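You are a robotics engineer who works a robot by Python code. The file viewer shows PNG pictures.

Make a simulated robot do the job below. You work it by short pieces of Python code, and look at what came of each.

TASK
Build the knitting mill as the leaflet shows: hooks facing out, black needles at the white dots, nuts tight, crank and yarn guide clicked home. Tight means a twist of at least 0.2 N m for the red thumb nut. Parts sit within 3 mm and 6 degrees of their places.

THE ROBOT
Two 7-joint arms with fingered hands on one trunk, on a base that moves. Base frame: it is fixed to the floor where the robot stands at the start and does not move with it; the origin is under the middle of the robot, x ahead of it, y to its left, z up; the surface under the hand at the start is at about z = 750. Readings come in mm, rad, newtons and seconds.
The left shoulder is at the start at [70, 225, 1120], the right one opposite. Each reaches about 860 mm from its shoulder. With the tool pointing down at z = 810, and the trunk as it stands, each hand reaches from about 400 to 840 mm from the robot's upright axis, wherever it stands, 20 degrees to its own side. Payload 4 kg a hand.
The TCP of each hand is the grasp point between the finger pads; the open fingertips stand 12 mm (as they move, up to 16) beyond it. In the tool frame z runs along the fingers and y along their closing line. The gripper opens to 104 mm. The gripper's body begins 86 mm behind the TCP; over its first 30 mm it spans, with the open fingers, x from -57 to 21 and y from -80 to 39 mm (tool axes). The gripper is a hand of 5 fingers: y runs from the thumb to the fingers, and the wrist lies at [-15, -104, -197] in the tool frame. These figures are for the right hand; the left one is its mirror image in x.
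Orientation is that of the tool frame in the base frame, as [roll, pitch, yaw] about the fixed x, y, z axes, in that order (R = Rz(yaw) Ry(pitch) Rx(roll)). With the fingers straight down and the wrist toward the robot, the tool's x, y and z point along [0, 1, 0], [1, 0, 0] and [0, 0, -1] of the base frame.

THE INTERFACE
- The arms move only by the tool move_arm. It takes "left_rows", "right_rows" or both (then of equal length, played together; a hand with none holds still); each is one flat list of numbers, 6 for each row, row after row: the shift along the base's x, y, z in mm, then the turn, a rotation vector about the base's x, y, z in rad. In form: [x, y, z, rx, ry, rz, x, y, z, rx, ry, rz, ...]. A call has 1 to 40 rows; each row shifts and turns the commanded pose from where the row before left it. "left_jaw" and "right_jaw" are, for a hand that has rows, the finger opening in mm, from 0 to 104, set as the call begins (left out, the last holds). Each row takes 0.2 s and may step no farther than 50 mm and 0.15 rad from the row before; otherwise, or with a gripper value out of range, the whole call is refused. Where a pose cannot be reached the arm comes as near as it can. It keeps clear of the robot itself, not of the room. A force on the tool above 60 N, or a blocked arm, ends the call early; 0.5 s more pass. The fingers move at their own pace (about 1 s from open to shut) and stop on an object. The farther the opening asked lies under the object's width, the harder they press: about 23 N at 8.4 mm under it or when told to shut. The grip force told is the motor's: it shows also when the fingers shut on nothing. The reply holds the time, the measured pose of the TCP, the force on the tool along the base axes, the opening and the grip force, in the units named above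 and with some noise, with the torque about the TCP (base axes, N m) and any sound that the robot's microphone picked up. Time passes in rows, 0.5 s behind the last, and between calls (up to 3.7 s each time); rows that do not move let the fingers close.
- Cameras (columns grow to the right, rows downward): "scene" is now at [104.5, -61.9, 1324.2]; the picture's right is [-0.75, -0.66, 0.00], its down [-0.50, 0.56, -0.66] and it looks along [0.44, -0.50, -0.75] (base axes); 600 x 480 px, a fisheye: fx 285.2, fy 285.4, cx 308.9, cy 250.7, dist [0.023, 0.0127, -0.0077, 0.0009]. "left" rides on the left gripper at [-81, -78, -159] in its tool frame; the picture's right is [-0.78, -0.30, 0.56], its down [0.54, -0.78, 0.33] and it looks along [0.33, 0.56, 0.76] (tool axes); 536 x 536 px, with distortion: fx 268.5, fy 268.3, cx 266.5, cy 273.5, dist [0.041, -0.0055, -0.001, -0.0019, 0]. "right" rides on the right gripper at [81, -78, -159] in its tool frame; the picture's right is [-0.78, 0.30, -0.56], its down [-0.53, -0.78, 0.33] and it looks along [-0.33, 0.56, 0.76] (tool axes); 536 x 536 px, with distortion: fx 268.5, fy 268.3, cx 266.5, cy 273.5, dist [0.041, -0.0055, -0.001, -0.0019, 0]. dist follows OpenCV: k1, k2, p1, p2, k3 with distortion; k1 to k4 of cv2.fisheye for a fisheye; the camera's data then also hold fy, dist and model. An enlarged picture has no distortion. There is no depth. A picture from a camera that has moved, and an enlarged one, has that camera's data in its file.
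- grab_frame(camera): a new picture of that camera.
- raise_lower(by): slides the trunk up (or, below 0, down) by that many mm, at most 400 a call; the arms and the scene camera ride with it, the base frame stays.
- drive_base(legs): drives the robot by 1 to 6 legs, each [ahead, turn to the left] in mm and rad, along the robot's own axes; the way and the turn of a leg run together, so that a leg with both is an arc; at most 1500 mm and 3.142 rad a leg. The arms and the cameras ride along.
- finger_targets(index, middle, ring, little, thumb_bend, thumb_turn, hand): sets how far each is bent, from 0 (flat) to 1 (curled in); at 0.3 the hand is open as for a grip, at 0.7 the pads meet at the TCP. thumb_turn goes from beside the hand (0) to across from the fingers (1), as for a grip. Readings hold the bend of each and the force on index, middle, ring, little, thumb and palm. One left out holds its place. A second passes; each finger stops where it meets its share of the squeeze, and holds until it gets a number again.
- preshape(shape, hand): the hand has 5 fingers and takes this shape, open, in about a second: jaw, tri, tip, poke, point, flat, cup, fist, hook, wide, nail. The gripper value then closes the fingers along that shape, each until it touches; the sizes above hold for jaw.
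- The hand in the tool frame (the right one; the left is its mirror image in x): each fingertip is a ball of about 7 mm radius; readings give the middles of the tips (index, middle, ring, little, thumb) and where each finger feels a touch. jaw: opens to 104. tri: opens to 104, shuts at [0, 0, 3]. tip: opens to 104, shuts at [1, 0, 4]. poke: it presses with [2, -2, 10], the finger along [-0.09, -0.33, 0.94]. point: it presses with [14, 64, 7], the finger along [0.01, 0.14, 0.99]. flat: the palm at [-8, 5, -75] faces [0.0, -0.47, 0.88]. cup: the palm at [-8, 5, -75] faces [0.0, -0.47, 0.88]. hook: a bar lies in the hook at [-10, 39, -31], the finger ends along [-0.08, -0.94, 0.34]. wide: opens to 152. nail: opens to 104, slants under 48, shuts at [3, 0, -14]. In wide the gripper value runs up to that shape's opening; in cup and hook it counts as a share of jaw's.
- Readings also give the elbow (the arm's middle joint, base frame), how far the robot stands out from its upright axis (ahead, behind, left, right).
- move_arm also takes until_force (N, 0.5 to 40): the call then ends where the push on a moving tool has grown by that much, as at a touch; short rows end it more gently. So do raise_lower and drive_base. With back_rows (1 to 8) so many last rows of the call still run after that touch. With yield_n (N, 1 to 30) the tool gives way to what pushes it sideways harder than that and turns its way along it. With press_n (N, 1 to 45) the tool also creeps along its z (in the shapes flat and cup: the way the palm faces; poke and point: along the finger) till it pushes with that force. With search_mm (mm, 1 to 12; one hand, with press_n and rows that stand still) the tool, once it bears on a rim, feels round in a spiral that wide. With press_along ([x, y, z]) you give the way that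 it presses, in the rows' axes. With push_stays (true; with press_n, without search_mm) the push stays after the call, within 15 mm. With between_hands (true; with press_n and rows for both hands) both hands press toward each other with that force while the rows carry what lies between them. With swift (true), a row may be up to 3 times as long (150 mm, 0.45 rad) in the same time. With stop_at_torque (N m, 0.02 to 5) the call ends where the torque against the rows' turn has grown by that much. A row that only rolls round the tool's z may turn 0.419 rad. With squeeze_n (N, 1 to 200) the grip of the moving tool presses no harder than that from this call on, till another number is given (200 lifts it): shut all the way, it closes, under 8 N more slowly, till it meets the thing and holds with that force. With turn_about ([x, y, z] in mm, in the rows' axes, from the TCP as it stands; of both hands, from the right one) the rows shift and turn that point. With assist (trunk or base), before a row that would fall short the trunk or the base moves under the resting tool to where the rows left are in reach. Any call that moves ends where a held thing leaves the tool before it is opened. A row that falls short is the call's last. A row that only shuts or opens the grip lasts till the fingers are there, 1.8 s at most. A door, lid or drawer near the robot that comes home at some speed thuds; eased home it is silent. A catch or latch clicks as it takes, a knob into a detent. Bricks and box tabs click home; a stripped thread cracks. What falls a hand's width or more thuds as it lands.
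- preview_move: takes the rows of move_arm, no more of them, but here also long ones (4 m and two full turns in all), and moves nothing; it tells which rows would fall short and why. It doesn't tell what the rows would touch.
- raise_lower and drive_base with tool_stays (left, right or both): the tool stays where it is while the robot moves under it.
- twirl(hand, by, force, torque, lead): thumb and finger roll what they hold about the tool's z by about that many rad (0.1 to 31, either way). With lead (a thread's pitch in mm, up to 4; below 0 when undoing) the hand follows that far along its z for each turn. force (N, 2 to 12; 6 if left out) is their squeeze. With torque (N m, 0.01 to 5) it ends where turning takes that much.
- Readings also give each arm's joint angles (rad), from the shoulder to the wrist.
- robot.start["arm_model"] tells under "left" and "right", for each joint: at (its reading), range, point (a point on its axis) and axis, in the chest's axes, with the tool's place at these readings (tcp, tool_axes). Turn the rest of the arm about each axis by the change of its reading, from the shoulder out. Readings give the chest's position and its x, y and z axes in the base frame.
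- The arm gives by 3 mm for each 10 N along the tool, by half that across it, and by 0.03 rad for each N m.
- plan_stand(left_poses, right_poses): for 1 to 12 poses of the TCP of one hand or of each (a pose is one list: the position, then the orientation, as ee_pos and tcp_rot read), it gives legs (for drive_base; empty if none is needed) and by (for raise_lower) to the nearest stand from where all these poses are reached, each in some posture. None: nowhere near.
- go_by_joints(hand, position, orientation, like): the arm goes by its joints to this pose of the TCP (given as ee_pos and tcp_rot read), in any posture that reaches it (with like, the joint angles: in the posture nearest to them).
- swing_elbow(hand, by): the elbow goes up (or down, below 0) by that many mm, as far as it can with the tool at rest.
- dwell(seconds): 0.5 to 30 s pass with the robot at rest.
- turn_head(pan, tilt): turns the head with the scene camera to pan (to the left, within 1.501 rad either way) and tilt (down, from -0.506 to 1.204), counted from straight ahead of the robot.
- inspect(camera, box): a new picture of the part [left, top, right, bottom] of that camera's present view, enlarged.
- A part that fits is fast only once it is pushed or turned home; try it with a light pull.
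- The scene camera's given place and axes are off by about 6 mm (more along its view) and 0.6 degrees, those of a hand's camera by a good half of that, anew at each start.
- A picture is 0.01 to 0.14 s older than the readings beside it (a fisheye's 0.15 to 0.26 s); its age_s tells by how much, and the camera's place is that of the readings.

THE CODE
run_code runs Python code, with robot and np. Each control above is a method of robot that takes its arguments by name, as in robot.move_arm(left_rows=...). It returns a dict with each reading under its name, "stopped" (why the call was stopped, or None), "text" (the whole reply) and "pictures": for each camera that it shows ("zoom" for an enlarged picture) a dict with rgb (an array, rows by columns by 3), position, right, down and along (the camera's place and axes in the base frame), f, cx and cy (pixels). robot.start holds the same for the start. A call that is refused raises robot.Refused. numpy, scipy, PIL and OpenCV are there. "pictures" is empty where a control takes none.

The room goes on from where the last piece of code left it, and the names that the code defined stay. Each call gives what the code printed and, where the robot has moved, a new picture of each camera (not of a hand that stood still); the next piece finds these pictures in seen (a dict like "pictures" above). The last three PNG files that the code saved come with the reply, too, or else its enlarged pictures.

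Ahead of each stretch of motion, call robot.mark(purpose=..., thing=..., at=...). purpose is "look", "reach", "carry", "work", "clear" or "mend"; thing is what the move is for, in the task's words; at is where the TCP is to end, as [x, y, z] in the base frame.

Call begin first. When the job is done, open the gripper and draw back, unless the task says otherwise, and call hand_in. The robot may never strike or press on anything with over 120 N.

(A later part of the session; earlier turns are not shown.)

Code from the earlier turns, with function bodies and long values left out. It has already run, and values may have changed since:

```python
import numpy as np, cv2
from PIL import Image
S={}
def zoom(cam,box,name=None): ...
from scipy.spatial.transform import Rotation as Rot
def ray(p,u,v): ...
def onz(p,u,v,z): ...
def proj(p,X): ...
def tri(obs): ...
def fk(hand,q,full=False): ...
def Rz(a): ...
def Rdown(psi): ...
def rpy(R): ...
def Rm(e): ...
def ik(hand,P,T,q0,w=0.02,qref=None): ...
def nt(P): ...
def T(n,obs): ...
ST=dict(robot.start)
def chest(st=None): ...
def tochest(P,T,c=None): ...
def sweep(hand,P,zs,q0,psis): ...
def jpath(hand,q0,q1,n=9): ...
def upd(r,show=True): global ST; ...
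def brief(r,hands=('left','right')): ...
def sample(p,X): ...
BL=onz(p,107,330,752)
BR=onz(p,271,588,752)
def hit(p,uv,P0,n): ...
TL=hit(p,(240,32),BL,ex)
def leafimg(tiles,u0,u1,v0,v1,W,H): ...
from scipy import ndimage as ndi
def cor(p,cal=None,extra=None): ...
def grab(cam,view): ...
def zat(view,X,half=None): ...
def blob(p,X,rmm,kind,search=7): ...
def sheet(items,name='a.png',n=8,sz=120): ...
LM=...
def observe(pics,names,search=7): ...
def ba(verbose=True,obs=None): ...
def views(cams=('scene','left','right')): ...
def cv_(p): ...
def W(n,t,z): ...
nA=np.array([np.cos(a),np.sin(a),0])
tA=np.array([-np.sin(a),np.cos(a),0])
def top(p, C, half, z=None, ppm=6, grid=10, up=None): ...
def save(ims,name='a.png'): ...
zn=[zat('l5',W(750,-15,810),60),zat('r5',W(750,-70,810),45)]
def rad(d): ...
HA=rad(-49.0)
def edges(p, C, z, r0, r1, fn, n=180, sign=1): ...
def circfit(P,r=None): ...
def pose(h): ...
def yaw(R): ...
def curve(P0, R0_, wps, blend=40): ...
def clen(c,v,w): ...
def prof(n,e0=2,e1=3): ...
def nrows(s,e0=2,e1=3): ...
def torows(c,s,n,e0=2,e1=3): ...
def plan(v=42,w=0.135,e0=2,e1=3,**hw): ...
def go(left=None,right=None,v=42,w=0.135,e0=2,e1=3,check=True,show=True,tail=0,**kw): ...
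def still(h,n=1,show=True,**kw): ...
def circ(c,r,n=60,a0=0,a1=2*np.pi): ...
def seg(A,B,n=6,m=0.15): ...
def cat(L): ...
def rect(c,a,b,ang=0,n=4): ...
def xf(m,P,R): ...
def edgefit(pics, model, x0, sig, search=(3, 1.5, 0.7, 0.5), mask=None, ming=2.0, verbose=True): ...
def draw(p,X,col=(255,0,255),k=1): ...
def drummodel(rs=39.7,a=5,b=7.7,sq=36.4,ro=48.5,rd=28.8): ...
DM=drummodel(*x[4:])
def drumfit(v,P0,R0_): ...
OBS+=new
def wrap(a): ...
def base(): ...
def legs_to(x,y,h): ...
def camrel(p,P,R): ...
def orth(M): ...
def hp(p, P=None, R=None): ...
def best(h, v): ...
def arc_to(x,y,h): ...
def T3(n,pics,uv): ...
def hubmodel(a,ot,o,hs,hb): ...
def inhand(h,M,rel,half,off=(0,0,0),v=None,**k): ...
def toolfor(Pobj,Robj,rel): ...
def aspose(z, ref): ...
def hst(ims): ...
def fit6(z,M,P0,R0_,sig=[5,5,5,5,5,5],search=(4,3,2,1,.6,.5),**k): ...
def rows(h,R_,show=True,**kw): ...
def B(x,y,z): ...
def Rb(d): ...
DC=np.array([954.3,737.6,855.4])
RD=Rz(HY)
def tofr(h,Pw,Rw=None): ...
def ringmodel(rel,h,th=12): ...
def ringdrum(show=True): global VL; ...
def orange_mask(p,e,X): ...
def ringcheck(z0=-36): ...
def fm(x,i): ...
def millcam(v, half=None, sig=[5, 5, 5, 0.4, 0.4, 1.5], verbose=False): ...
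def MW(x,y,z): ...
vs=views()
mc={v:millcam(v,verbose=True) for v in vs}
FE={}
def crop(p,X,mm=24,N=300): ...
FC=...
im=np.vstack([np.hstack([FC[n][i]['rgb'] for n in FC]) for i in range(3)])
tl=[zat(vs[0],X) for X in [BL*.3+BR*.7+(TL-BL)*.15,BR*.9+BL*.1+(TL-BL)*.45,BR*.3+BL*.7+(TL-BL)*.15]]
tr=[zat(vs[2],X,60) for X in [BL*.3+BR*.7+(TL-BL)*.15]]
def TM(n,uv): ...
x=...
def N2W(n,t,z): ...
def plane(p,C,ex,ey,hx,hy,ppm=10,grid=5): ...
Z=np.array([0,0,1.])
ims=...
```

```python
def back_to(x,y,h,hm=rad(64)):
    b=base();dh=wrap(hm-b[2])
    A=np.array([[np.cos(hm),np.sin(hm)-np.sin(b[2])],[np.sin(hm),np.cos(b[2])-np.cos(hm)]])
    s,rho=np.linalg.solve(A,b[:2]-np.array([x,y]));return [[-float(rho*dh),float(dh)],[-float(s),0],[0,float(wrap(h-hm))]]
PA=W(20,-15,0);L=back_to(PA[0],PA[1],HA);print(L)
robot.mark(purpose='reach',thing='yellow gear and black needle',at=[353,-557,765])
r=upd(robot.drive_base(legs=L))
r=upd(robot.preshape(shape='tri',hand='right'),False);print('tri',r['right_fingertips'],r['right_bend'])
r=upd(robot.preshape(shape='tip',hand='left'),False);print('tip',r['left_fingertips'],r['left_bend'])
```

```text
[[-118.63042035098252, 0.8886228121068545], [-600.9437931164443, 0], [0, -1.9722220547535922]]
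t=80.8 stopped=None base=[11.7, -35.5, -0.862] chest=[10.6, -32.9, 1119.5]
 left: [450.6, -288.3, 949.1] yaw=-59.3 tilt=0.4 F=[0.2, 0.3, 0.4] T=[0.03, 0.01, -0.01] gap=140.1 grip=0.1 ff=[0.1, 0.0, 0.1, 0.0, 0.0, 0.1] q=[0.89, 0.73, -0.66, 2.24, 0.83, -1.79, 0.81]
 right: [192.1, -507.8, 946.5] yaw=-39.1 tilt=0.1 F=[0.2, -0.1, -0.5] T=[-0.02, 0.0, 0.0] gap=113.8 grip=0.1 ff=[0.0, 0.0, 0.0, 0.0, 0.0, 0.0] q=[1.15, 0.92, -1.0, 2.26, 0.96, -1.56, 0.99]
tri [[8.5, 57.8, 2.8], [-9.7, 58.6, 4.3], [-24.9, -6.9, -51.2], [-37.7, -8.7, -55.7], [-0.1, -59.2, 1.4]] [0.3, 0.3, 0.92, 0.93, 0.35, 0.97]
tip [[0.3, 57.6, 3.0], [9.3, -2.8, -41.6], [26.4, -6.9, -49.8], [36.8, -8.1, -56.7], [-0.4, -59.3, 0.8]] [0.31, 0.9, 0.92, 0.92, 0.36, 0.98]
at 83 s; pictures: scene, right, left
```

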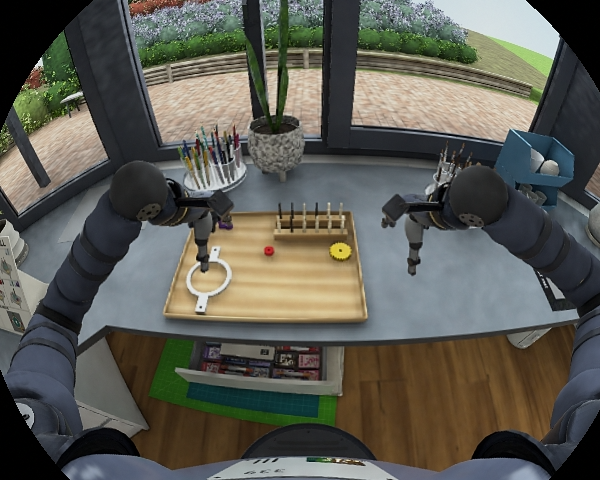

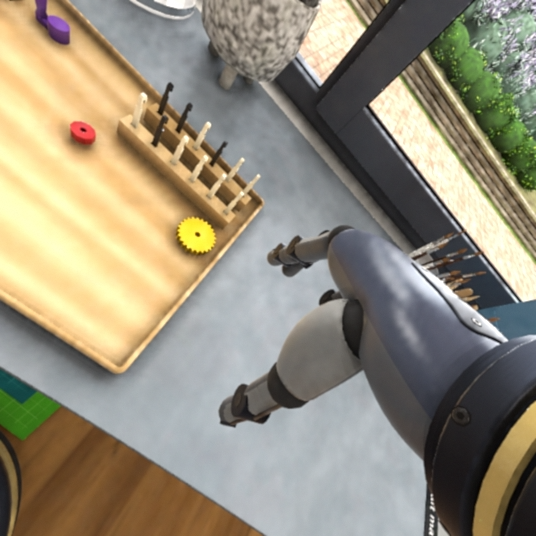

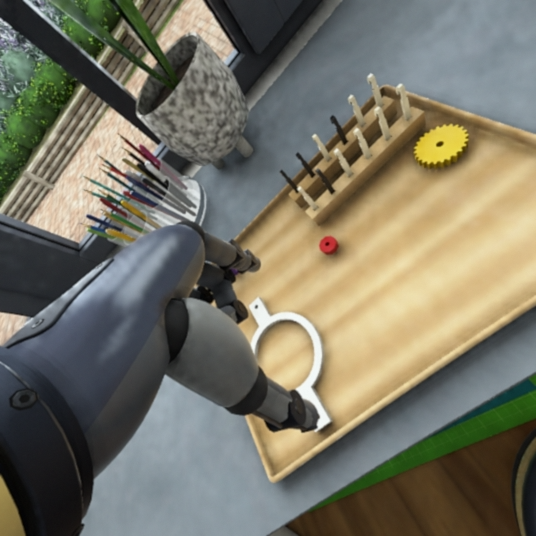

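```python
vs=views();print(vs)
new=observe(vs,['nut2','pin'],4);OBS+=new;ba(['pin','nut2'])
PN=LM['pin'][0]
zp=[cv_(zat(v,PN,50)) for v in vs]
save([plane(z,PN,-tA,nA,55,55,ppm=4,grid=10) for z in zp],'b.png')
P,R=pose('left');save([zat(vs[1],P+R@[5,15,-20],80)['rgb'],zat(vs[0],P+R@[5,15,-30],50)['rgb']],'c.png')
```

```text
['s33', 'l33', 'r33']
cost 41.7 dof 136 rms mm 0.17 worst [('pin', 's2', np.float64(1.0)), ('dotR', 's2', np.float64(0.7)), ('earN', 'l0', np.float64(0.55))]
scene [ 3.72 -0.97  0.05] [-2.12 -2.35  0.55] sd [0.7  1.62 1.57] [1.5  1.24 1.24]
left [-1.55  1.12  3.69] [0.6  0.8  0.37] sd [1.28 0.9  1.57] [1.48 1.91 1.33]
right [-1.14 -0.49 -2.99] [-0.8  -0.66 -2.43] sd [1.23 0.96 1.54] [1.63 1.56 1.33]
nut2 [ 493.98 -434.7   771.07] [652.15  87.63 771.07] [0.77 0.83 2.05]
pin [ 352.63 -557.2   767.83] [651.87 -99.42 767.83] [0.71 0.88 2.05]
at 89 s; pictures: a.png, b.png, c.png
```

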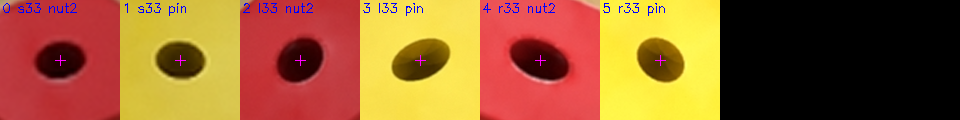

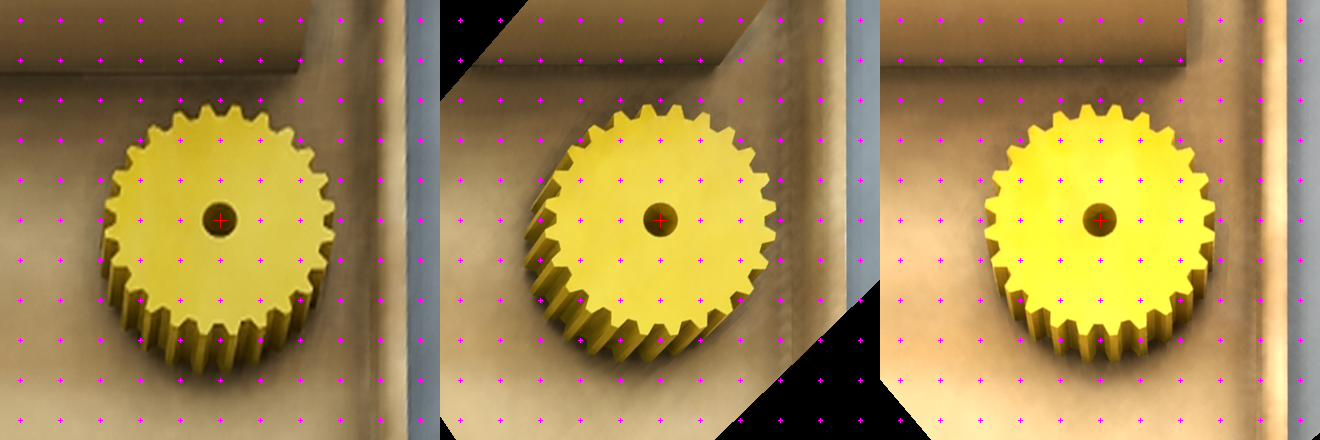

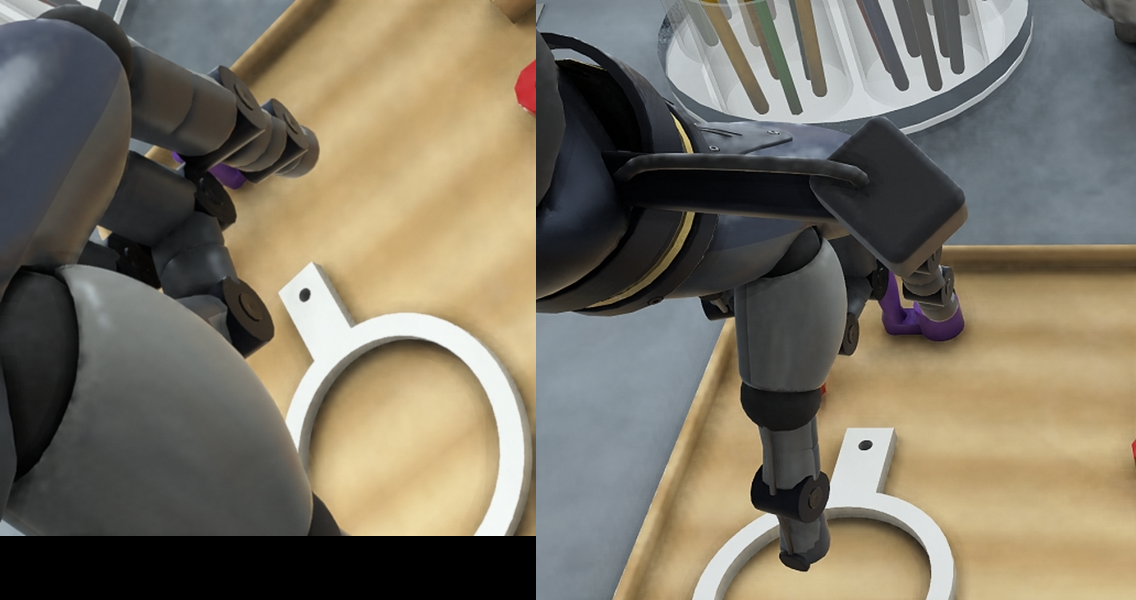

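```python
P,R=pose('left');z=hp(zat(vs[1],P+R@[5,15,-20],80))
for n,uv,x in[('mid DIP',(245,310),2.5),('mid PIP',(214,200),2.5),('idx PIP',(234,95),-11),('idx DIP',(286,130),-8)]:
    o,d=ray(z,*uv);print(n,o+d*(x-o[0])/d[0])
save([np.zeros((8,8,3),np.uint8)])
print(ST['left_fingertips'],ST['left_bend'])
```

```text
mid DIP [  2.5    2.66 -33.13]
mid PIP [  2.5   28.15 -33.2 ]
idx PIP [-11.    44.39 -36.64]
idx DIP [ -8.    48.95 -13.53]
[[0.3, 57.6, 3.0], [9.3, -2.8, -41.6], [26.4, -6.9, -49.8], [36.8, -8.1, -56.7], [-0.4, -59.3, 0.8]] [0.31, 0.9, 0.92, 0.92, 0.36, 0.98]
at 91 s; pictures: a.png
```

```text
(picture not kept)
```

```python
RK={(r_,i):W(714.5+55.5*r_,64-34.5*i,776.5) for r_ in(0,1) for i in range(6)}
PN=LM['pin'][0];YP=HA+rad(46)
robot.mark(purpose='reach',thing='yellow gear and black needle',at=[PN[0],PN[1],767])
N0=RK[1,0]
r=go(right=[(PN+[0,0,115],Rdown(YP)),(PN+[0,0,42],None)],left=[(N0+[0,0,110],Rdown(HA)),(N0+[0,0,76],None)],right_jaw=68,left_jaw=26)
print(r['left_fingertips'],r['right_fingertips'])
vs=views(('left','right'))
save([zat(vs[0],N0+[0,0,45],55)['rgb'],zat(vs[1],PN,80)['rgb']])
```

```text
t=93.2 stopped=None base=[11.7, -35.5, -0.86] chest=[10.4, -32.9, 1119.4]
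 left: [555.2, -540.3, 854.4] yaw=-49.1 tilt=0.1 F=[-0.1, 0.2, 0.2] T=[0.0, 0.02, -0.03] gap=24.4 grip=0.1 ff=[0.0, 0.0, 0.0, 0.1, 0.0, 0.0] q=[1.14, 0.14, -0.87, 0.97, 0.49, -1.26, 0.62]
 right: [353.4, -557.5, 811.1] yaw=-2.7 tilt=0.2 F=[1.3, 0.7, 0.2] T=[-0.04, 0.01, 0.0] gap=69.6 grip=0.0 ff=[0.0, 0.1, 0.0, 0.0, 0.0, 0.1] q=[1.07, 0.54, -1.14, 1.45, 1.14, -1.02, -0.01]
 left joints allow a turn about the tool's z of: [1.047, -0.873] | right joints allow a turn about the tool's z of: [2.793, -1.396]
[[-0.3, 20.1, 3.4], [8.6, -3.8, -47.8], [25.4, -7.7, -54.3], [36.4, -8.0, -61.6], [0.4, -20.2, 2.8]] [[9.2, 41.1, 3.7], [-9.2, 40.7, 3.9], [-25.3, -8.1, -55.6], [-36.3, -7.9, -62.2], [0.4, -41.8, 3.5]]
at 93 s; pictures: scene, right, left, a.png
```

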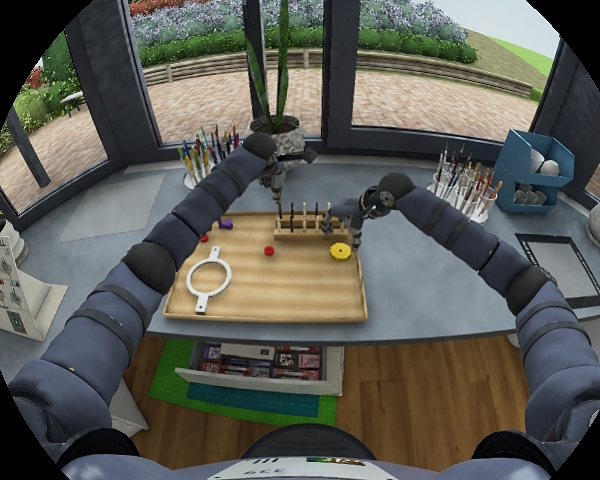

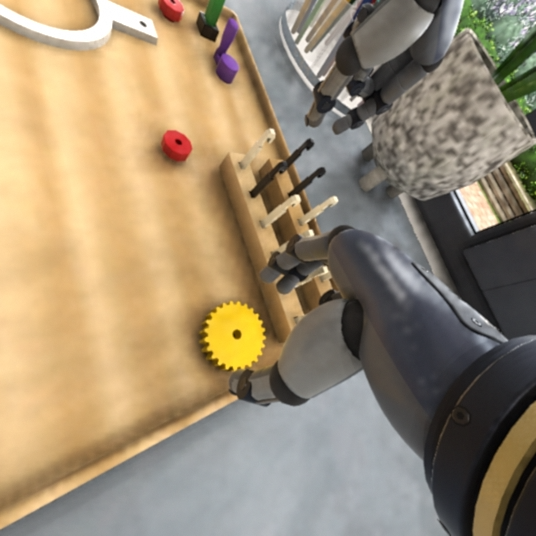

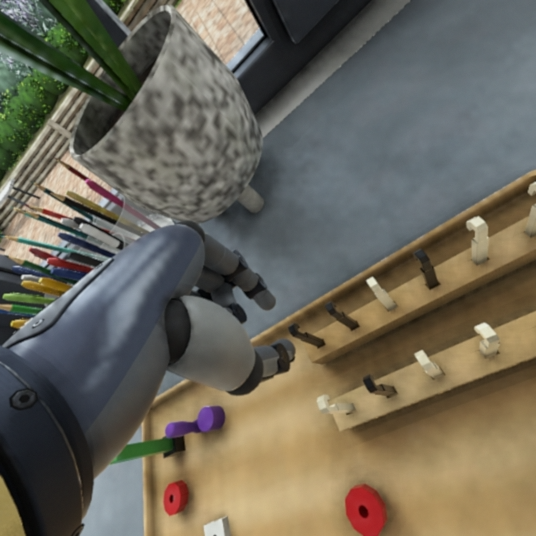

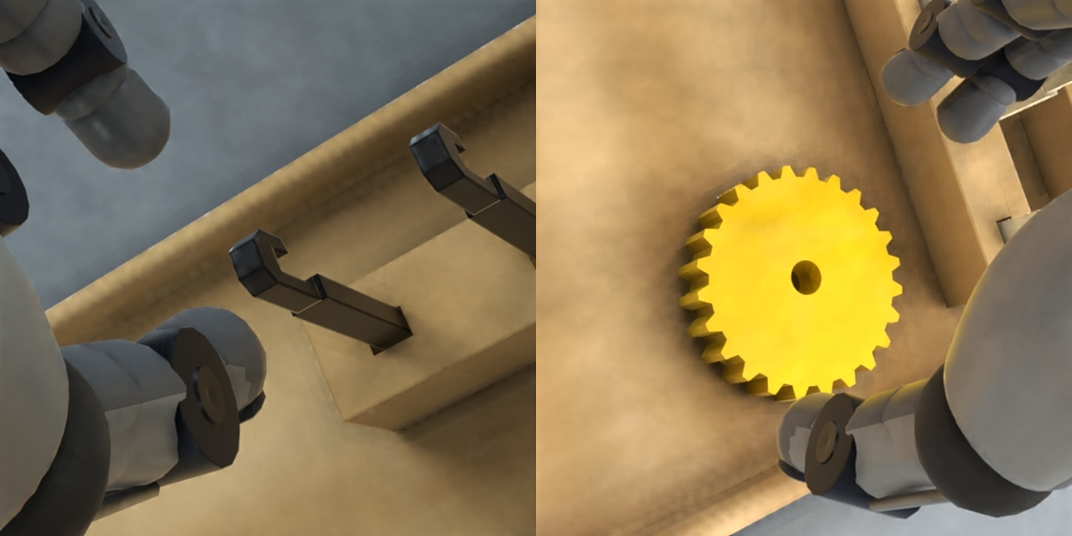

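```python
HEAD=np.array([(-2.2,0),(2.0,0),(0.4,3.5),(0.4,12.0),(4.3,12.0),(4.9,6.3),(7.6,6.9),(7.7,13.8),(4.9,18.0),(0.2,18.0),(-2.2,15.3)])
NT,NW,NH=2.2,3.5,2.6
def prism(poly,hw,c,n=0.7,skip=()):
    # visible edges of a polygon (x,z) extruded +-hw in y, seen from c (counter-clockwise polygon)
    L=[];m=len(poly);sy=np.sign(c[1]);fr=[]
    for i in range(m):
        a,b=poly[i],poly[(i+1)%m];nr=np.array([b[1]-a[1],a[0]-b[0]]);fr.append(nr@(c[[0,2]]-a)>0)
    for i in range(m):
        a,b=poly[i],poly[(i+1)%m];k=max(2,int(np.linalg.norm(b-a)*n))
        if i not in skip:
            if abs(c[1])>hw or fr[i]: L.append(seg([a[0],sy*hw,a[1]],[b[0],sy*hw,b[1]],k,min(.25,.8/np.linalg.norm(b-a))))
            if fr[i]: L.append(seg([a[0],-sy*hw,a[1]],[b[0],-sy*hw,b[1]],k,min(.25,.8/np.linalg.norm(b-a))))
        if (fr[i] or fr[i-1]) and i not in skip and (i-1)%m not in skip: L.append(seg([a[0],-hw,a[1]],[a[0],hw,a[1]],4,.2))
    return cat(L)
def needlemodel(c,Lv=31,tip=False):
    sh=np.array([(-NT,-Lv),(NT,-Lv),(NT,0),(-NT,0)])
    return cat([prism(sh,NW,c,skip=() if tip else (0,)),prism(HEAD,NH,c,skip=(0,))])
def ballpts(p,C,r=7):
    d=np.array(C)-p['position'];d/=np.linalg.norm(d);a=np.cross(d,[0,0,1]);a/=np.linalg.norm(a);b=np.cross(d,a)
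    t=np.linspace(0,2*np.pi,40,endpoint=False)[:,None];return C+r*(a*np.cos(t)+b*np.sin(t)),-a*np.sin(t)+b*np.cos(t)
def rackmodel(keys):
    # rack frame: origin slot (0,0) on the bars' top, x along n, y along t
    L=[]
    for r_ in(0,1):
        for s in(-1,1): L.append(seg([55.5*r_+s*11,-188,0],[55.5*r_+s*11,15.5,0],60,.02))
        L.append(seg([55.5*r_-11,15.5,0],[55.5*r_+11,15.5,0],8));L.append(seg([55.5*r_-11,-188,0],[55.5*r_+11,-188,0],8))
    for r_,i in keys: L.append(rect([55.5*r_,-34.5*i,0],5.6,8.4,0,4))
    return cat(L)
P,R=pose('left');zl=zat(vs[0],N0+[0,0,45],55);z=hp(zl)
Pn,Rn=tofr('left',N0+[0,0,33.5],Rz(HA))
M=needlemodel(Rn.T@(z['position']-Pn))
tips=np.array(ST['left_fingertips'])
im0=draw(z,np.vstack([xf(M,Pn,Rn)[0],ballpts(z,tips[0])[0],ballpts(z,tips[4])[0]]),k=1.5)
Pn2,Rn2,im=fit6(z,M,Pn,Rn,sig=[2,2,2,1,1,1],search=(3,2,1,.6,.4),ming=1)
print(Pn,Pn2)
im=draw(z,xf(M,Pn2,Rn2)[0],k=1.5)
save([im0,im])
z2=cor(zat(vs[1],N0+[0,0,55],60));save([draw(z2,np.vstack([ballpts(z2,P+R@tips[0])[0],ballpts(z2,P+R@tips[4])[0],xf(needlemodel(Rz(HA).T@(z2['position']-N0)),N0+[0,0,33.5],Rz(HA))[0]]),k=1.5)],'b.png')
```

```text
fit [ 1.09 -0.54 49.37  2.06 -0.02 -2.26] sd [0.2  0.19 0.53 0.21 0.18 0.22] n 159 inl 133
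[-0.46 -1.94 44.4 ] [ 1.09 -0.54 49.37]
at 93 s; pictures: a.png, b.png
```

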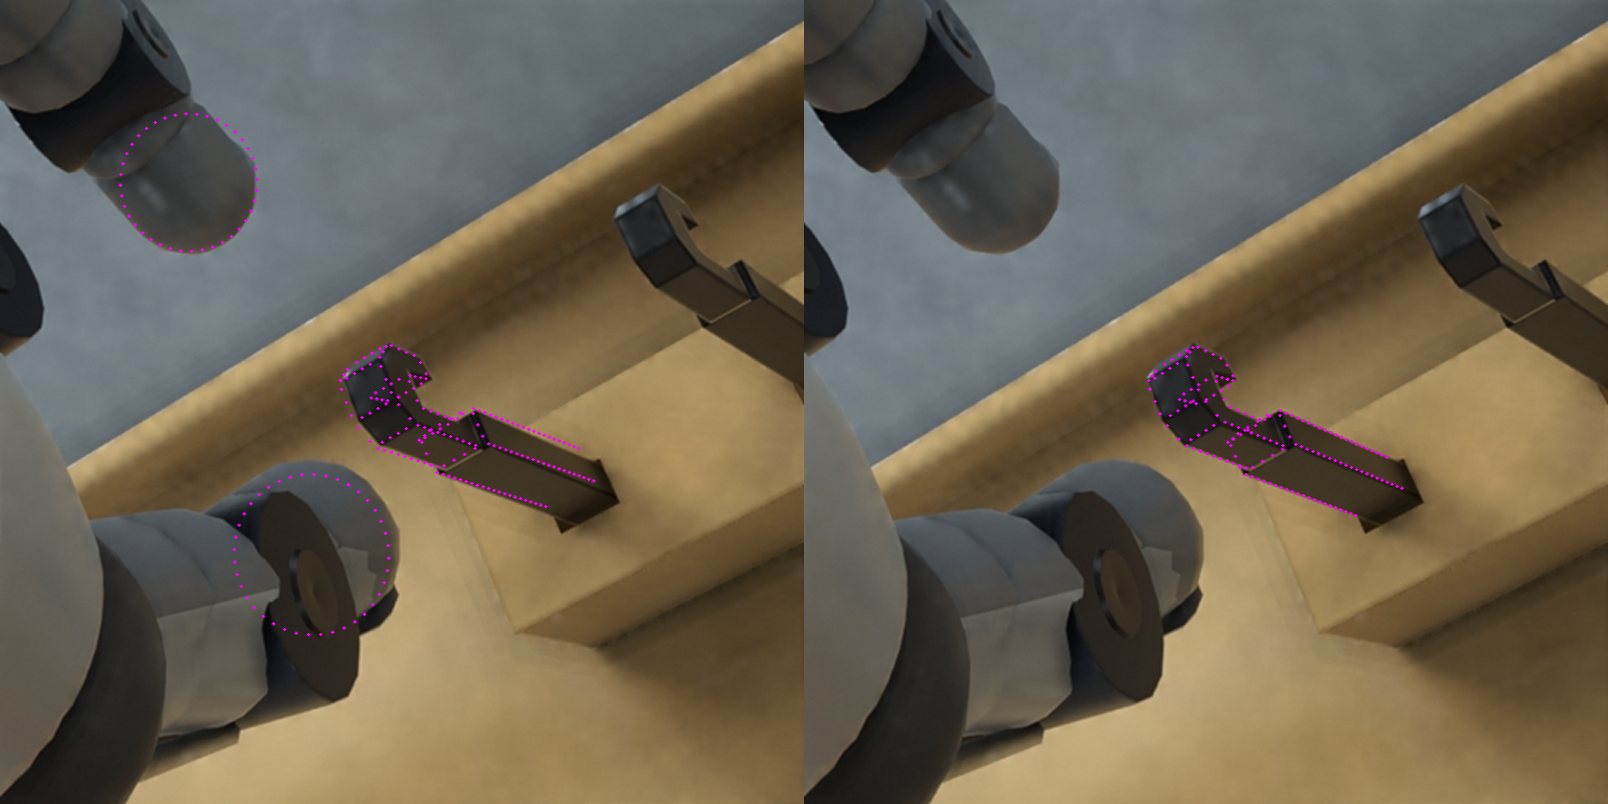

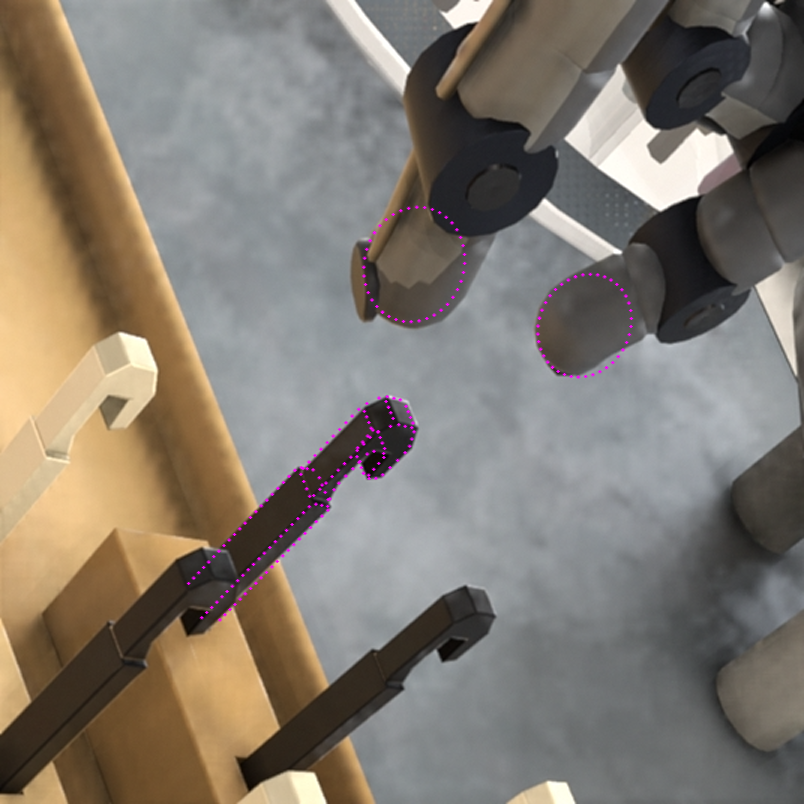

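```python
P,R=pose('left');za=hp(zat(vs[0],N0+[0,0,35],45),P,R);zb=cor(zat(vs[1],N0+[0,0,35],45))
Pn0=N0+[0,0,33.5];HEAD0=HEAD.copy()
def nm(x,i):
    global NT,NW,NH,HEAD
    NT,NW,NH=x[9:12];HEAD=HEAD0+x[12:].reshape(-1,2)
    Rn=Rot.from_rotvec(rad(x[3:6])).as_matrix()@Rz(HA);c=Rz(HA).T@([za,zb][i]['position']-Pn0)
    return xf(needlemodel(c),x[:3]+(x[6:9] if i else 0),Rn)
def prism(poly,hw,c,n=0.7,skip=(),ref=None):
    L=[];m=len(poly);sy=np.sign(c[1]);fr=[];ref=poly if ref is None else ref
    for i in range(m):
        a,b=ref[i],ref[(i+1)%m];nr=np.array([b[1]-a[1],a[0]-b[0]]);fr.append(nr@(c[[0,2]]-a)>0)
    for i in range(m):
        a,b=poly[i],poly[(i+1)%m];l=np.linalg.norm(ref[(i+1)%m]-ref[i]);k=max(2,int(l*n))
        if i not in skip:
            if abs(c[1])>4 or fr[i]: L.append(seg([a[0],sy*hw,a[1]],[b[0],sy*hw,b[1]],k,min(.25,.8/l)))
            if fr[i]: L.append(seg([a[0],-sy*hw,a[1]],[b[0],-sy*hw,b[1]],k,min(.25,.8/l)))
        if (fr[i] or fr[i-1]) and i not in skip and (i-1)%m not in skip: L.append(seg([a[0],-hw,a[1]],[a[0],hw,a[1]],4,.2))
    return cat(L)
def needlemodel(c,Lv=31,tip=False):
    sh=np.array([(-NT,-Lv),(NT,-Lv),(NT,0),(-NT,0)]);sh0=np.array([(-2.2,-Lv),(2.2,-Lv),(2.2,0),(-2.2,0)])
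    return cat([prism(sh,NW,c,skip=() if tip else (0,),ref=sh0),prism(HEAD,NH,c,skip=(0,),ref=HEAD0)])
x=edgefit([za,zb],nm,np.r_[Pn0,0,0,0,0,0,0,2.2,3.5,2.6,np.zeros(22)],np.r_[2,2,1,2,2,3,1,1,1,.3,.3,.3,[.3]*22],search=(1.5,1,.6,.4,.3),ming=1)
nm(x,0);print(NT,NW,NH,HEAD.ravel());print('needle in tool',R.T@(x[:3]-P))
save([draw(za,nm(x,0)[0],k=1.5),draw(zb,nm(x,1)[0],k=1.5)])
NPick=x[:3]-P
def gearmodel(N=26,rt=29,rr=26,wt=1.1,wr=2.3,rh=4.3):
    L=[circ([0,0,0],rh,24)] if rh else []
    for k in range(N):
        Q=Rz(2*np.pi*k/N);a,b,c,d=[Q@np.array(v,float) for v in([rr,-wr,0],[rt,-wt,0],[rt,wt,0],[rr,wr,0])]
        L+=[seg(a,b,2,.3),seg(b,c,1,.5),seg(c,d,2,.3),seg(d,Rz(2*np.pi*(k+1)/N)@np.array([rr,-wr,0]),1,.5)]
    return cat(L)
P,R=pose('right');zg=hp(zat(vs[1],PN,50),P,R)
def teeth(p,C,Rg,r,fn):
    a=np.linspace(0,2*np.pi,1440,endpoint=False);X=C+(np.stack([r*np.cos(a),r*np.sin(a),0*a],1)@Rg.T)
    im,m=sample(p,X[None]);g=fn(im[0].astype(float));return a,g,m[0]
a,g,m=teeth(zg,PN,np.eye(3),27.7,lambda c:c[:,1]-c[:,2]);F=np.fft.rfft(g-g.mean());k=np.argmax(abs(F[10:]))+10;ph=-np.angle(F[k])/k;print('teeth',k,np.degrees(ph))
x=edgefit([zg],lambda x,i:xf(gearmodel(k,*x[4:]),x[:3],Rz(rad(x[3]))),[*PN,np.degrees(ph),29,26,1.1,2.3,4.3],[2,2,.7,2,1,1,.5,.5,.5],search=(2,1.5,1,.6,.4))
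GP=x[4:];GN=k;GM=gearmodel(k,*GP);GYAW=x[3];GPick=x[:3]-P;print(GPick,NPick)
save([draw(zg,xf(GM,x[:3],Rz(rad(x[3])))[0])],'b.png')
```

```text
fit [ 552.57 -538.97  810.34    1.54    1.44    0.26    0.21   -0.08    0.02    1.98    3.56    2.28   -0.09   -0.      0.39    0.18    0.15   -0.04
    0.14   -0.32   -0.01    0.2     0.11    0.27    0.21   -0.04   -0.04   -0.31    0.1     0.08   -0.1     0.33   -0.26   -0.14] sd [0.39 0.03 0.74 0.07 0.25 0.31 0.71 0.22 0.51 0.02 0.02 0.02 0.06 0.3  0.15 0.28 0.08 0.2  0.1  0.13 0.08 0.1  0.07 0.09 0.14 0.15 0.11 0.22 0.08
 0.09 0.07 0.09 0.06 0.09] n 306 inl 264
1.9839997983179238 3.5599470379348555 2.2811985919053197 [-2.29 -0.    2.39  0.18  0.55  3.46  0.54 11.68  4.29 12.2   5.01  6.57  7.81  6.86  7.66 13.49  5.   18.08  0.1  18.33 -2.46 15.16]
needle in tool [-1.03 -2.66 44.07]
teeth 24 2.809645909345087
fit [ 352.95 -558.3   767.88    2.85   28.83   25.78    0.99    2.24    4.26] sd [0.25 0.29 0.68 0.02 0.1  0.09 0.03 0.03 0.02] n 168 inl 165
[ -0.45  -0.8  -43.22] [ -2.63   1.33 -44.06]
at 93 s; pictures: a.png, b.png
```

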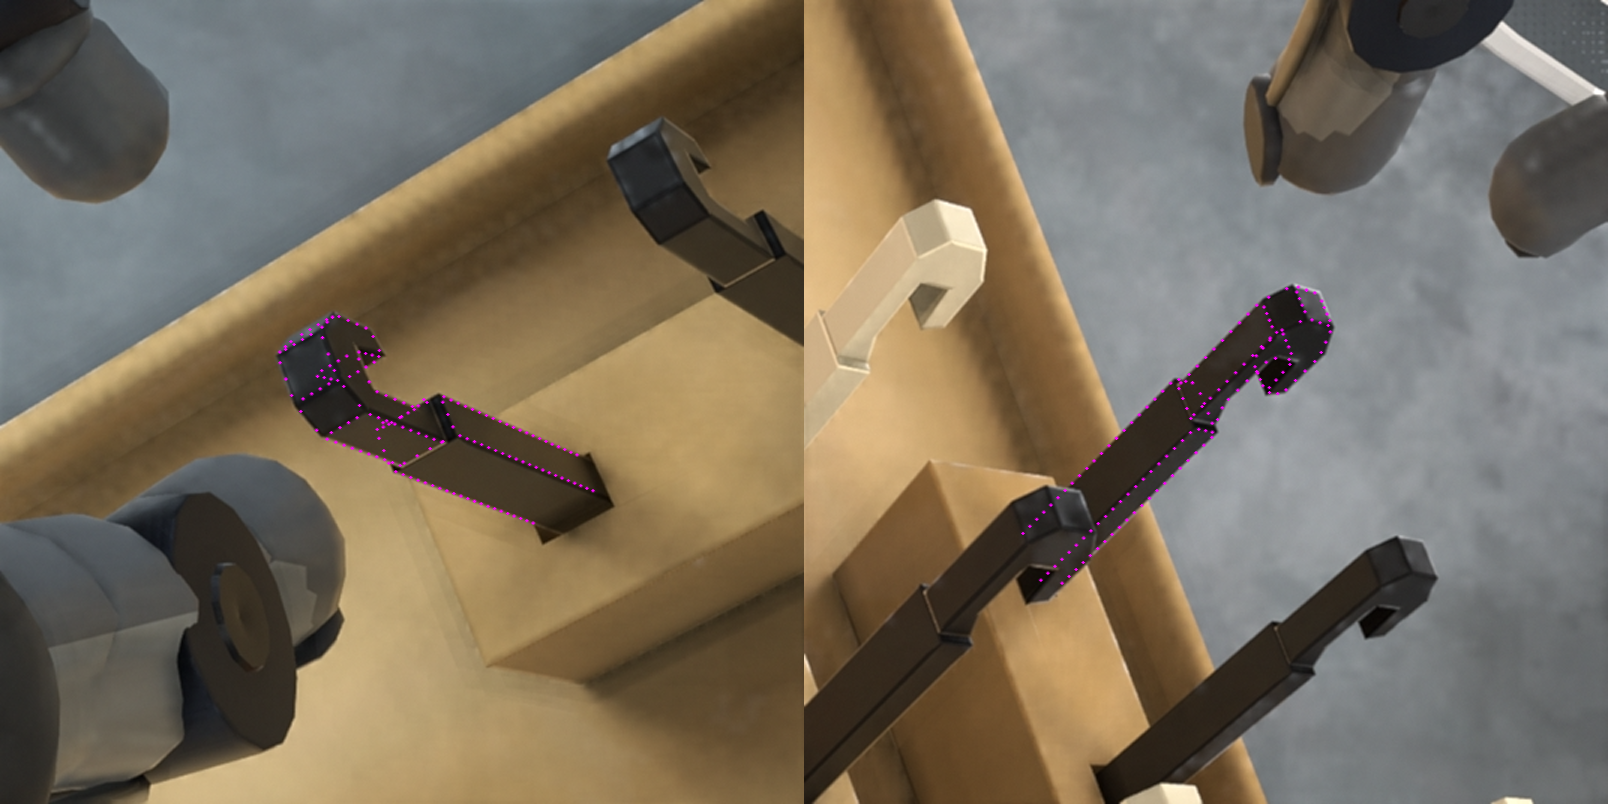

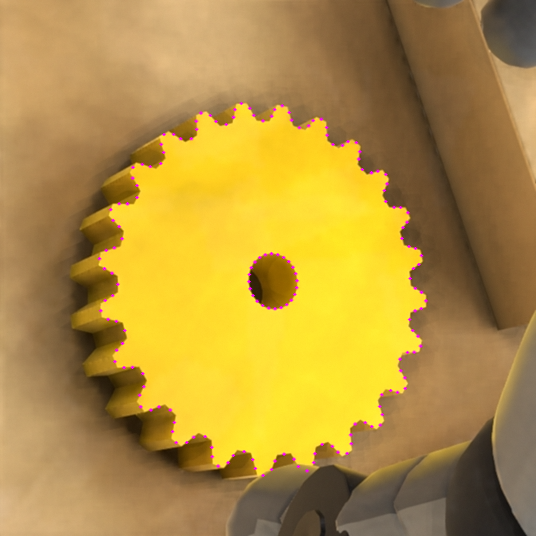

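```python
NT,NW,NH=2.0,3.52,2.3
HEAD=np.array([(-2.2,0),(2.1,0),(0.55,3.46),(0.55,11.9),(4.3,12.0),(5.0,6.55),(7.75,6.86),(7.7,13.5),(5.0,18.1),(0.1,18.2),(-2.35,15.2)])
Pl,Rl=pose('left');Pr,Rr=pose('right')
r=go(right=[(Pr+[GPick[0],GPick[1],-10],None,8),(Pr+GPick+[0,0,0.8],None)],left=[(Pl+[NPick[0],NPick[1],-10],None,8),(Pl+NPick+[0,0,-3.5],None)],v=14)
def needle_tool(h,Pn,Rn,v=None,sig=[2,2,1,2,2,3],Lv=31,tip=False,search=(3,2,1,.6,.4,.3),verbose=True):
    v=v or views((h,))[0];P,R=pose(h);z=hp(zat(v,P+R@(Pn+Rn@[0,0,-14 if tip else -5]),45))
    M=needlemodel(Rn.T@(z['position']-Pn),Lv,tip)
    Pn,Rn,im=fit6(z,M,Pn,Rn,sig=sig,search=search,ming=1,verbose=verbose)
    return Pn,Rn,im
RN0=np.array([[0,1,0],[1,0,0],[0,0,-1.]])
Pn,Rn,im=needle_tool('left',np.array([0,0,-3.5]),RN0,sig=[2,2,.4,2,2,3])
v=views(('right',))[0];P,R=pose('right');z=hp(zat(v,P,60))
Pg,Rg,im2=fit6(z,GM,np.array([0,0,0.8]),R.T@Rz(rad(GYAW)),sig=[2,2,1,.5,.5,1],search=(2,1,.6,.4))
save([im,im2])
```

```text
t=94.9 stopped=None base=[11.7, -35.5, -0.86] chest=[10.4, -33.1, 1119.4]
 left: [552.9, -538.5, 804.9] yaw=-49.1 tilt=0.2 F=[0.6, 0.7, -0.1] T=[-0.04, 0.01, 0.0] gap=24.2 grip=0.0 ff=[0.1, 0.0, 0.0, 0.1, 0.0, 0.1] q=[1.09, 0.14, -0.91, 0.94, 0.47, -1.16, 0.65]
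 right: [353.0, -557.6, 768.2] yaw=-2.6 tilt=0.0 F=[0.2, 2.7, 0.2] T=[-0.02, -0.02, 0.1] gap=69.4 grip=0.0 ff=[0.0, 1.9, 0.1, 0.1, 0.1, 0.1] q=[1.01, 0.52, -1.16, 1.39, 1.11, -0.94, -0.05]
 left joints allow a turn about the tool's z of: [1.047, -0.873] | right joints allow a turn about the tool's z of: [2.443, -1.222]
fit [-2.03  0.26 -3.2  -2.27  3.9  -0.62] sd [0.16 0.16 0.31 0.23 0.21 0.24] n 136 inl 108
fit [-2.24  0.18  0.66 -0.05 -0.1  -0.15] sd [0.06 0.06 0.12 0.08 0.08 0.03] n 138 inl 131
at 95 s; pictures: scene, right, left, a.png
```

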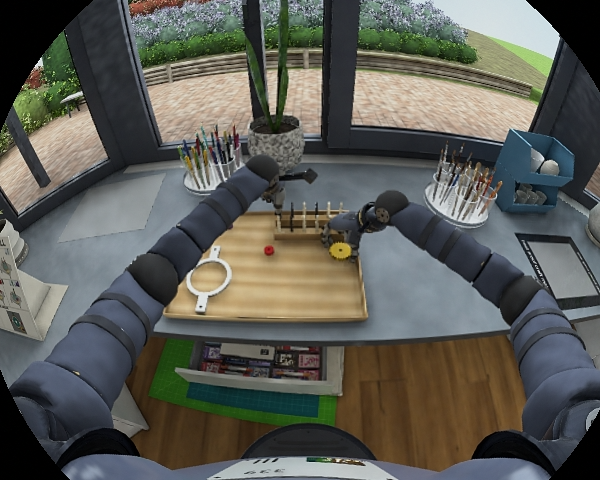

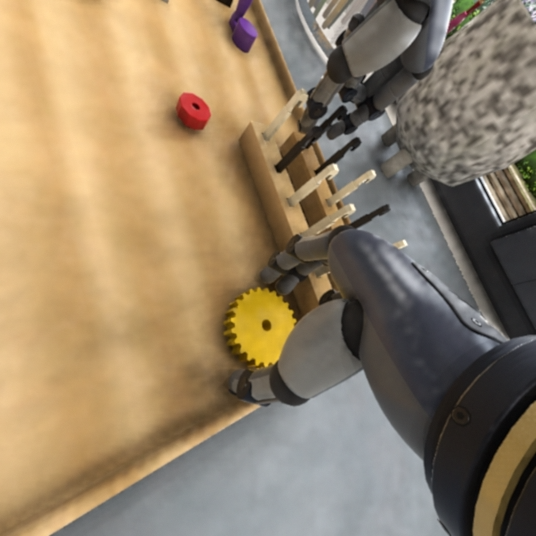

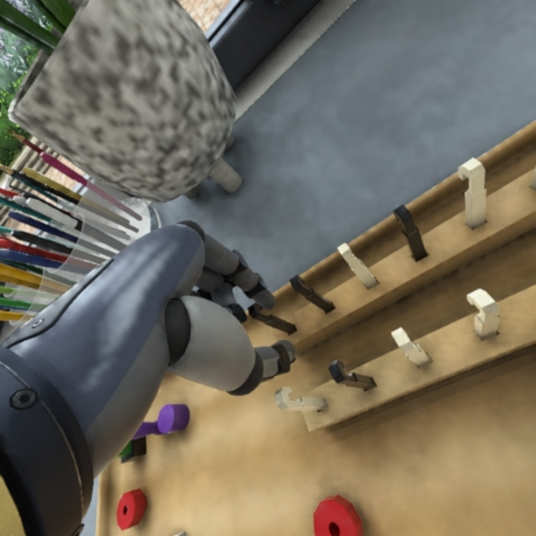

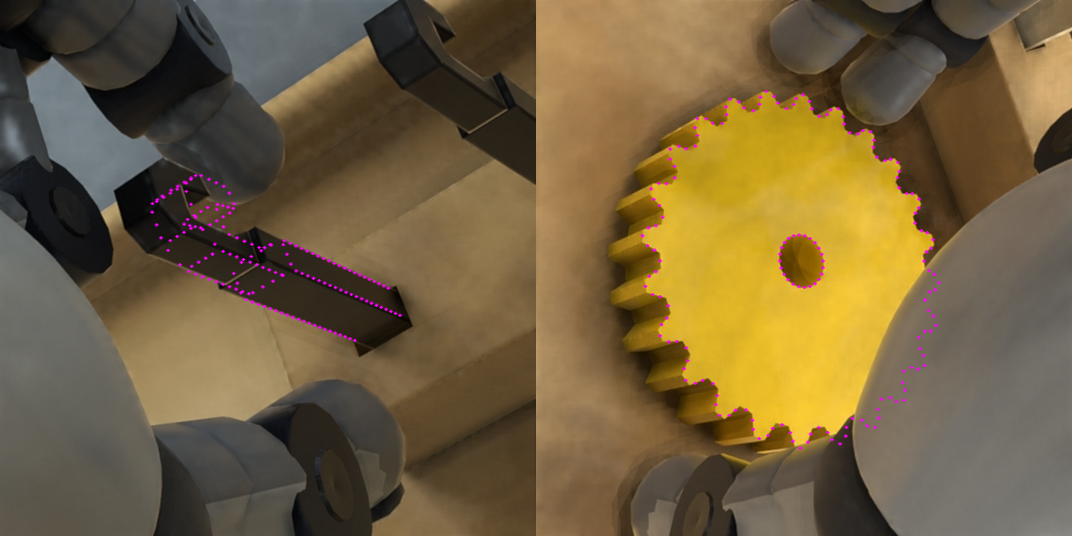

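```python
def coarse(p,M,P0,R0_,rng=5,step=0.25,tilts=((0,0),),pivot=(0,0,0)):
    im=ndi.gaussian_filter(np.sqrt(p['rgb'].astype(np.float32)+4)*16,(1.3,1.3,0));gy,gx=np.gradient(im,axis=(0,1))
    sc=p['f']/((P0-p['position'])@p['along']);g=np.arange(-rng,rng+1e-6,step)*sc;du,dv=[a.ravel() for a in np.meshgrid(g,g)];bestv=(-1,)
    for ta in tilts:
        Rt=R0_@Rot.from_rotvec(rad([ta[0],ta[1],0])).as_matrix();Pt=P0+R0_@np.array(pivot,float)-Rt@np.array(pivot,float)
        X,Tn=xf(M,Pt,Rt);uv=proj(p,X);t=proj(p,X+Tn*.2)-uv;t/=np.linalg.norm(t,axis=1)[:,None]+1e-9
        U=(uv[:,0][None]+du[:,None]).astype(np.float32);V=(uv[:,1][None]+dv[:,None]).astype(np.float32)
        a=cv2.remap(gx,U,V,cv2.INTER_LINEAR);b=cv2.remap(gy,U,V,cv2.INTER_LINEAR)
        s=np.linalg.norm(-a*t[None,:,1,None]+b*t[None,:,0,None],axis=2);s=np.sqrt(np.minimum(s,12)).mean(1)
        k=s.argmax()
        if s[k]>bestv[0]: bestv=(s[k],Pt+(p['right']*du[k]+p['down']*dv[k])/sc,Rt)
    return bestv[1],bestv[2],bestv[0]
TILTS=[(a,b) for a in(-2,0,2) for b in(-2,0,2)]
def needle_tool(h,Pn,Rn,axis=2,v=None,sig=[2,2,1,2,2,3],Lv=31,tip=False,rng=5,tilts=TILTS,verbose=True):
    v=v or views((h,))[0];P,R=pose(h);z=hp(zat(v,P+R@(Pn+Rn@[0,0,-14 if tip else -5]),45))
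    M=needlemodel(Rn.T@(z['position']-Pn),Lv,tip)
    P1,R1,s=coarse(z,M,Pn,Rn,rng,tilts=tilts);d=P1-z['position'];P1=z['position']+d*(Pn[axis]-z['position'][axis])/d[axis]
    Pn,Rn,im=fit6(z,M,P1,R1,sig=sig,search=(1,.6,.4,.3),ming=1,verbose=verbose)
    return Pn,Rn,im
Pn,Rn,im=needle_tool('left',np.array([0,0,-4.4]),RN0,sig=[2,2,1,2,2,3]);save([im])
```

```text
fit [-0.84  1.69 -6.13 -0.75  0.78 -0.53] sd [0.17 0.18 0.34 0.2  0.18 0.23] n 156 inl 142
at 95 s; pictures: a.png
```

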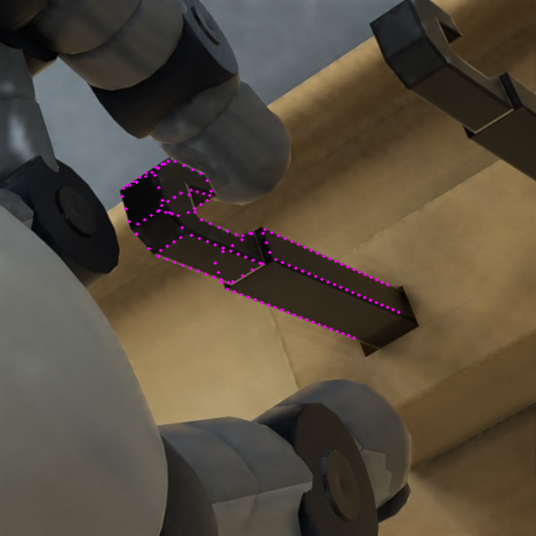

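```python
Pl,Rl=pose('left');Pr,Rr=pose('right');dl=Rl@[-0.5,1.6,0];dr=Rr@[-1.5,0,0]
r=upd(robot.move_arm(left_rows=[*dl,0,0,0]+[0]*18,right_rows=[*dr,0,0,0]+[0]*18,left_jaw=0,right_jaw=42,squeeze_n=14))
print(r['left_fingertips'],r['left_touch'],r['right_fingertips'],r['right_touch'])
Pn,Rn,im=needle_tool('left',np.array([0,0,-5.]),RN0,axis=1,sig=[2,.5,2,2,2,3]);save([im])
```

```text
t=96.2 stopped=None base=[11.7, -35.5, -0.86] chest=[10.7, -33.4, 1119.4]
 left: [550.4, -539.4, 804.8] yaw=-49.1 tilt=0.2 F=[0.7, 0.1, -0.5] T=[0.0, -0.03, -0.05] gap=1.2 grip=14.1 ff=[9.7, 0.0, 0.0, 0.1, 9.9, 0.0] q=[1.09, 0.13, -0.91, 0.93, 0.47, -1.16, 0.65]
 right: [352.4, -559.0, 767.1] yaw=-2.7 tilt=0.3 F=[-0.4, -0.8, 0.2] T=[0.02, 0.02, -0.01] gap=46.2 grip=13.2 ff=[6.4, 7.8, 0.0, 0.0, 13.6, 0.0] q=[1.01, 0.52, -1.16, 1.39, 1.11, -0.95, -0.06]
 left joints allow a turn about the tool's z of: [1.047, -0.873] | right joints allow a turn about the tool's z of: [2.443, -1.222]
[[-2.6, 5.7, 3.9], [9.0, -3.8, -49.4], [24.8, -7.3, -56.9], [36.6, -8.1, -64.4], [0.0, -7.6, 2.8]] [[-2.3, 1.6, 3.8], None, None, None, [-1.1, -3.4, 3.1]] [[9.2, 28.0, 3.1], [-8.7, 29.3, 3.7], [-24.2, -7.4, -60.9], [-36.1, -7.7, -66.8], [0.6, -32.9, 3.8]] [[7.1, 23.9, 3.9], [-6.7, 25.3, 3.4], None, None, [-0.7, -27.9, 2.8]]
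fit [-0.29 -0.54 -7.18 -0.33  0.69  5.79] sd [0.2  0.2  0.38 0.17 0.18 0.31] n 143 inl 132
at 96 s; pictures: scene, right, left, a.png
```

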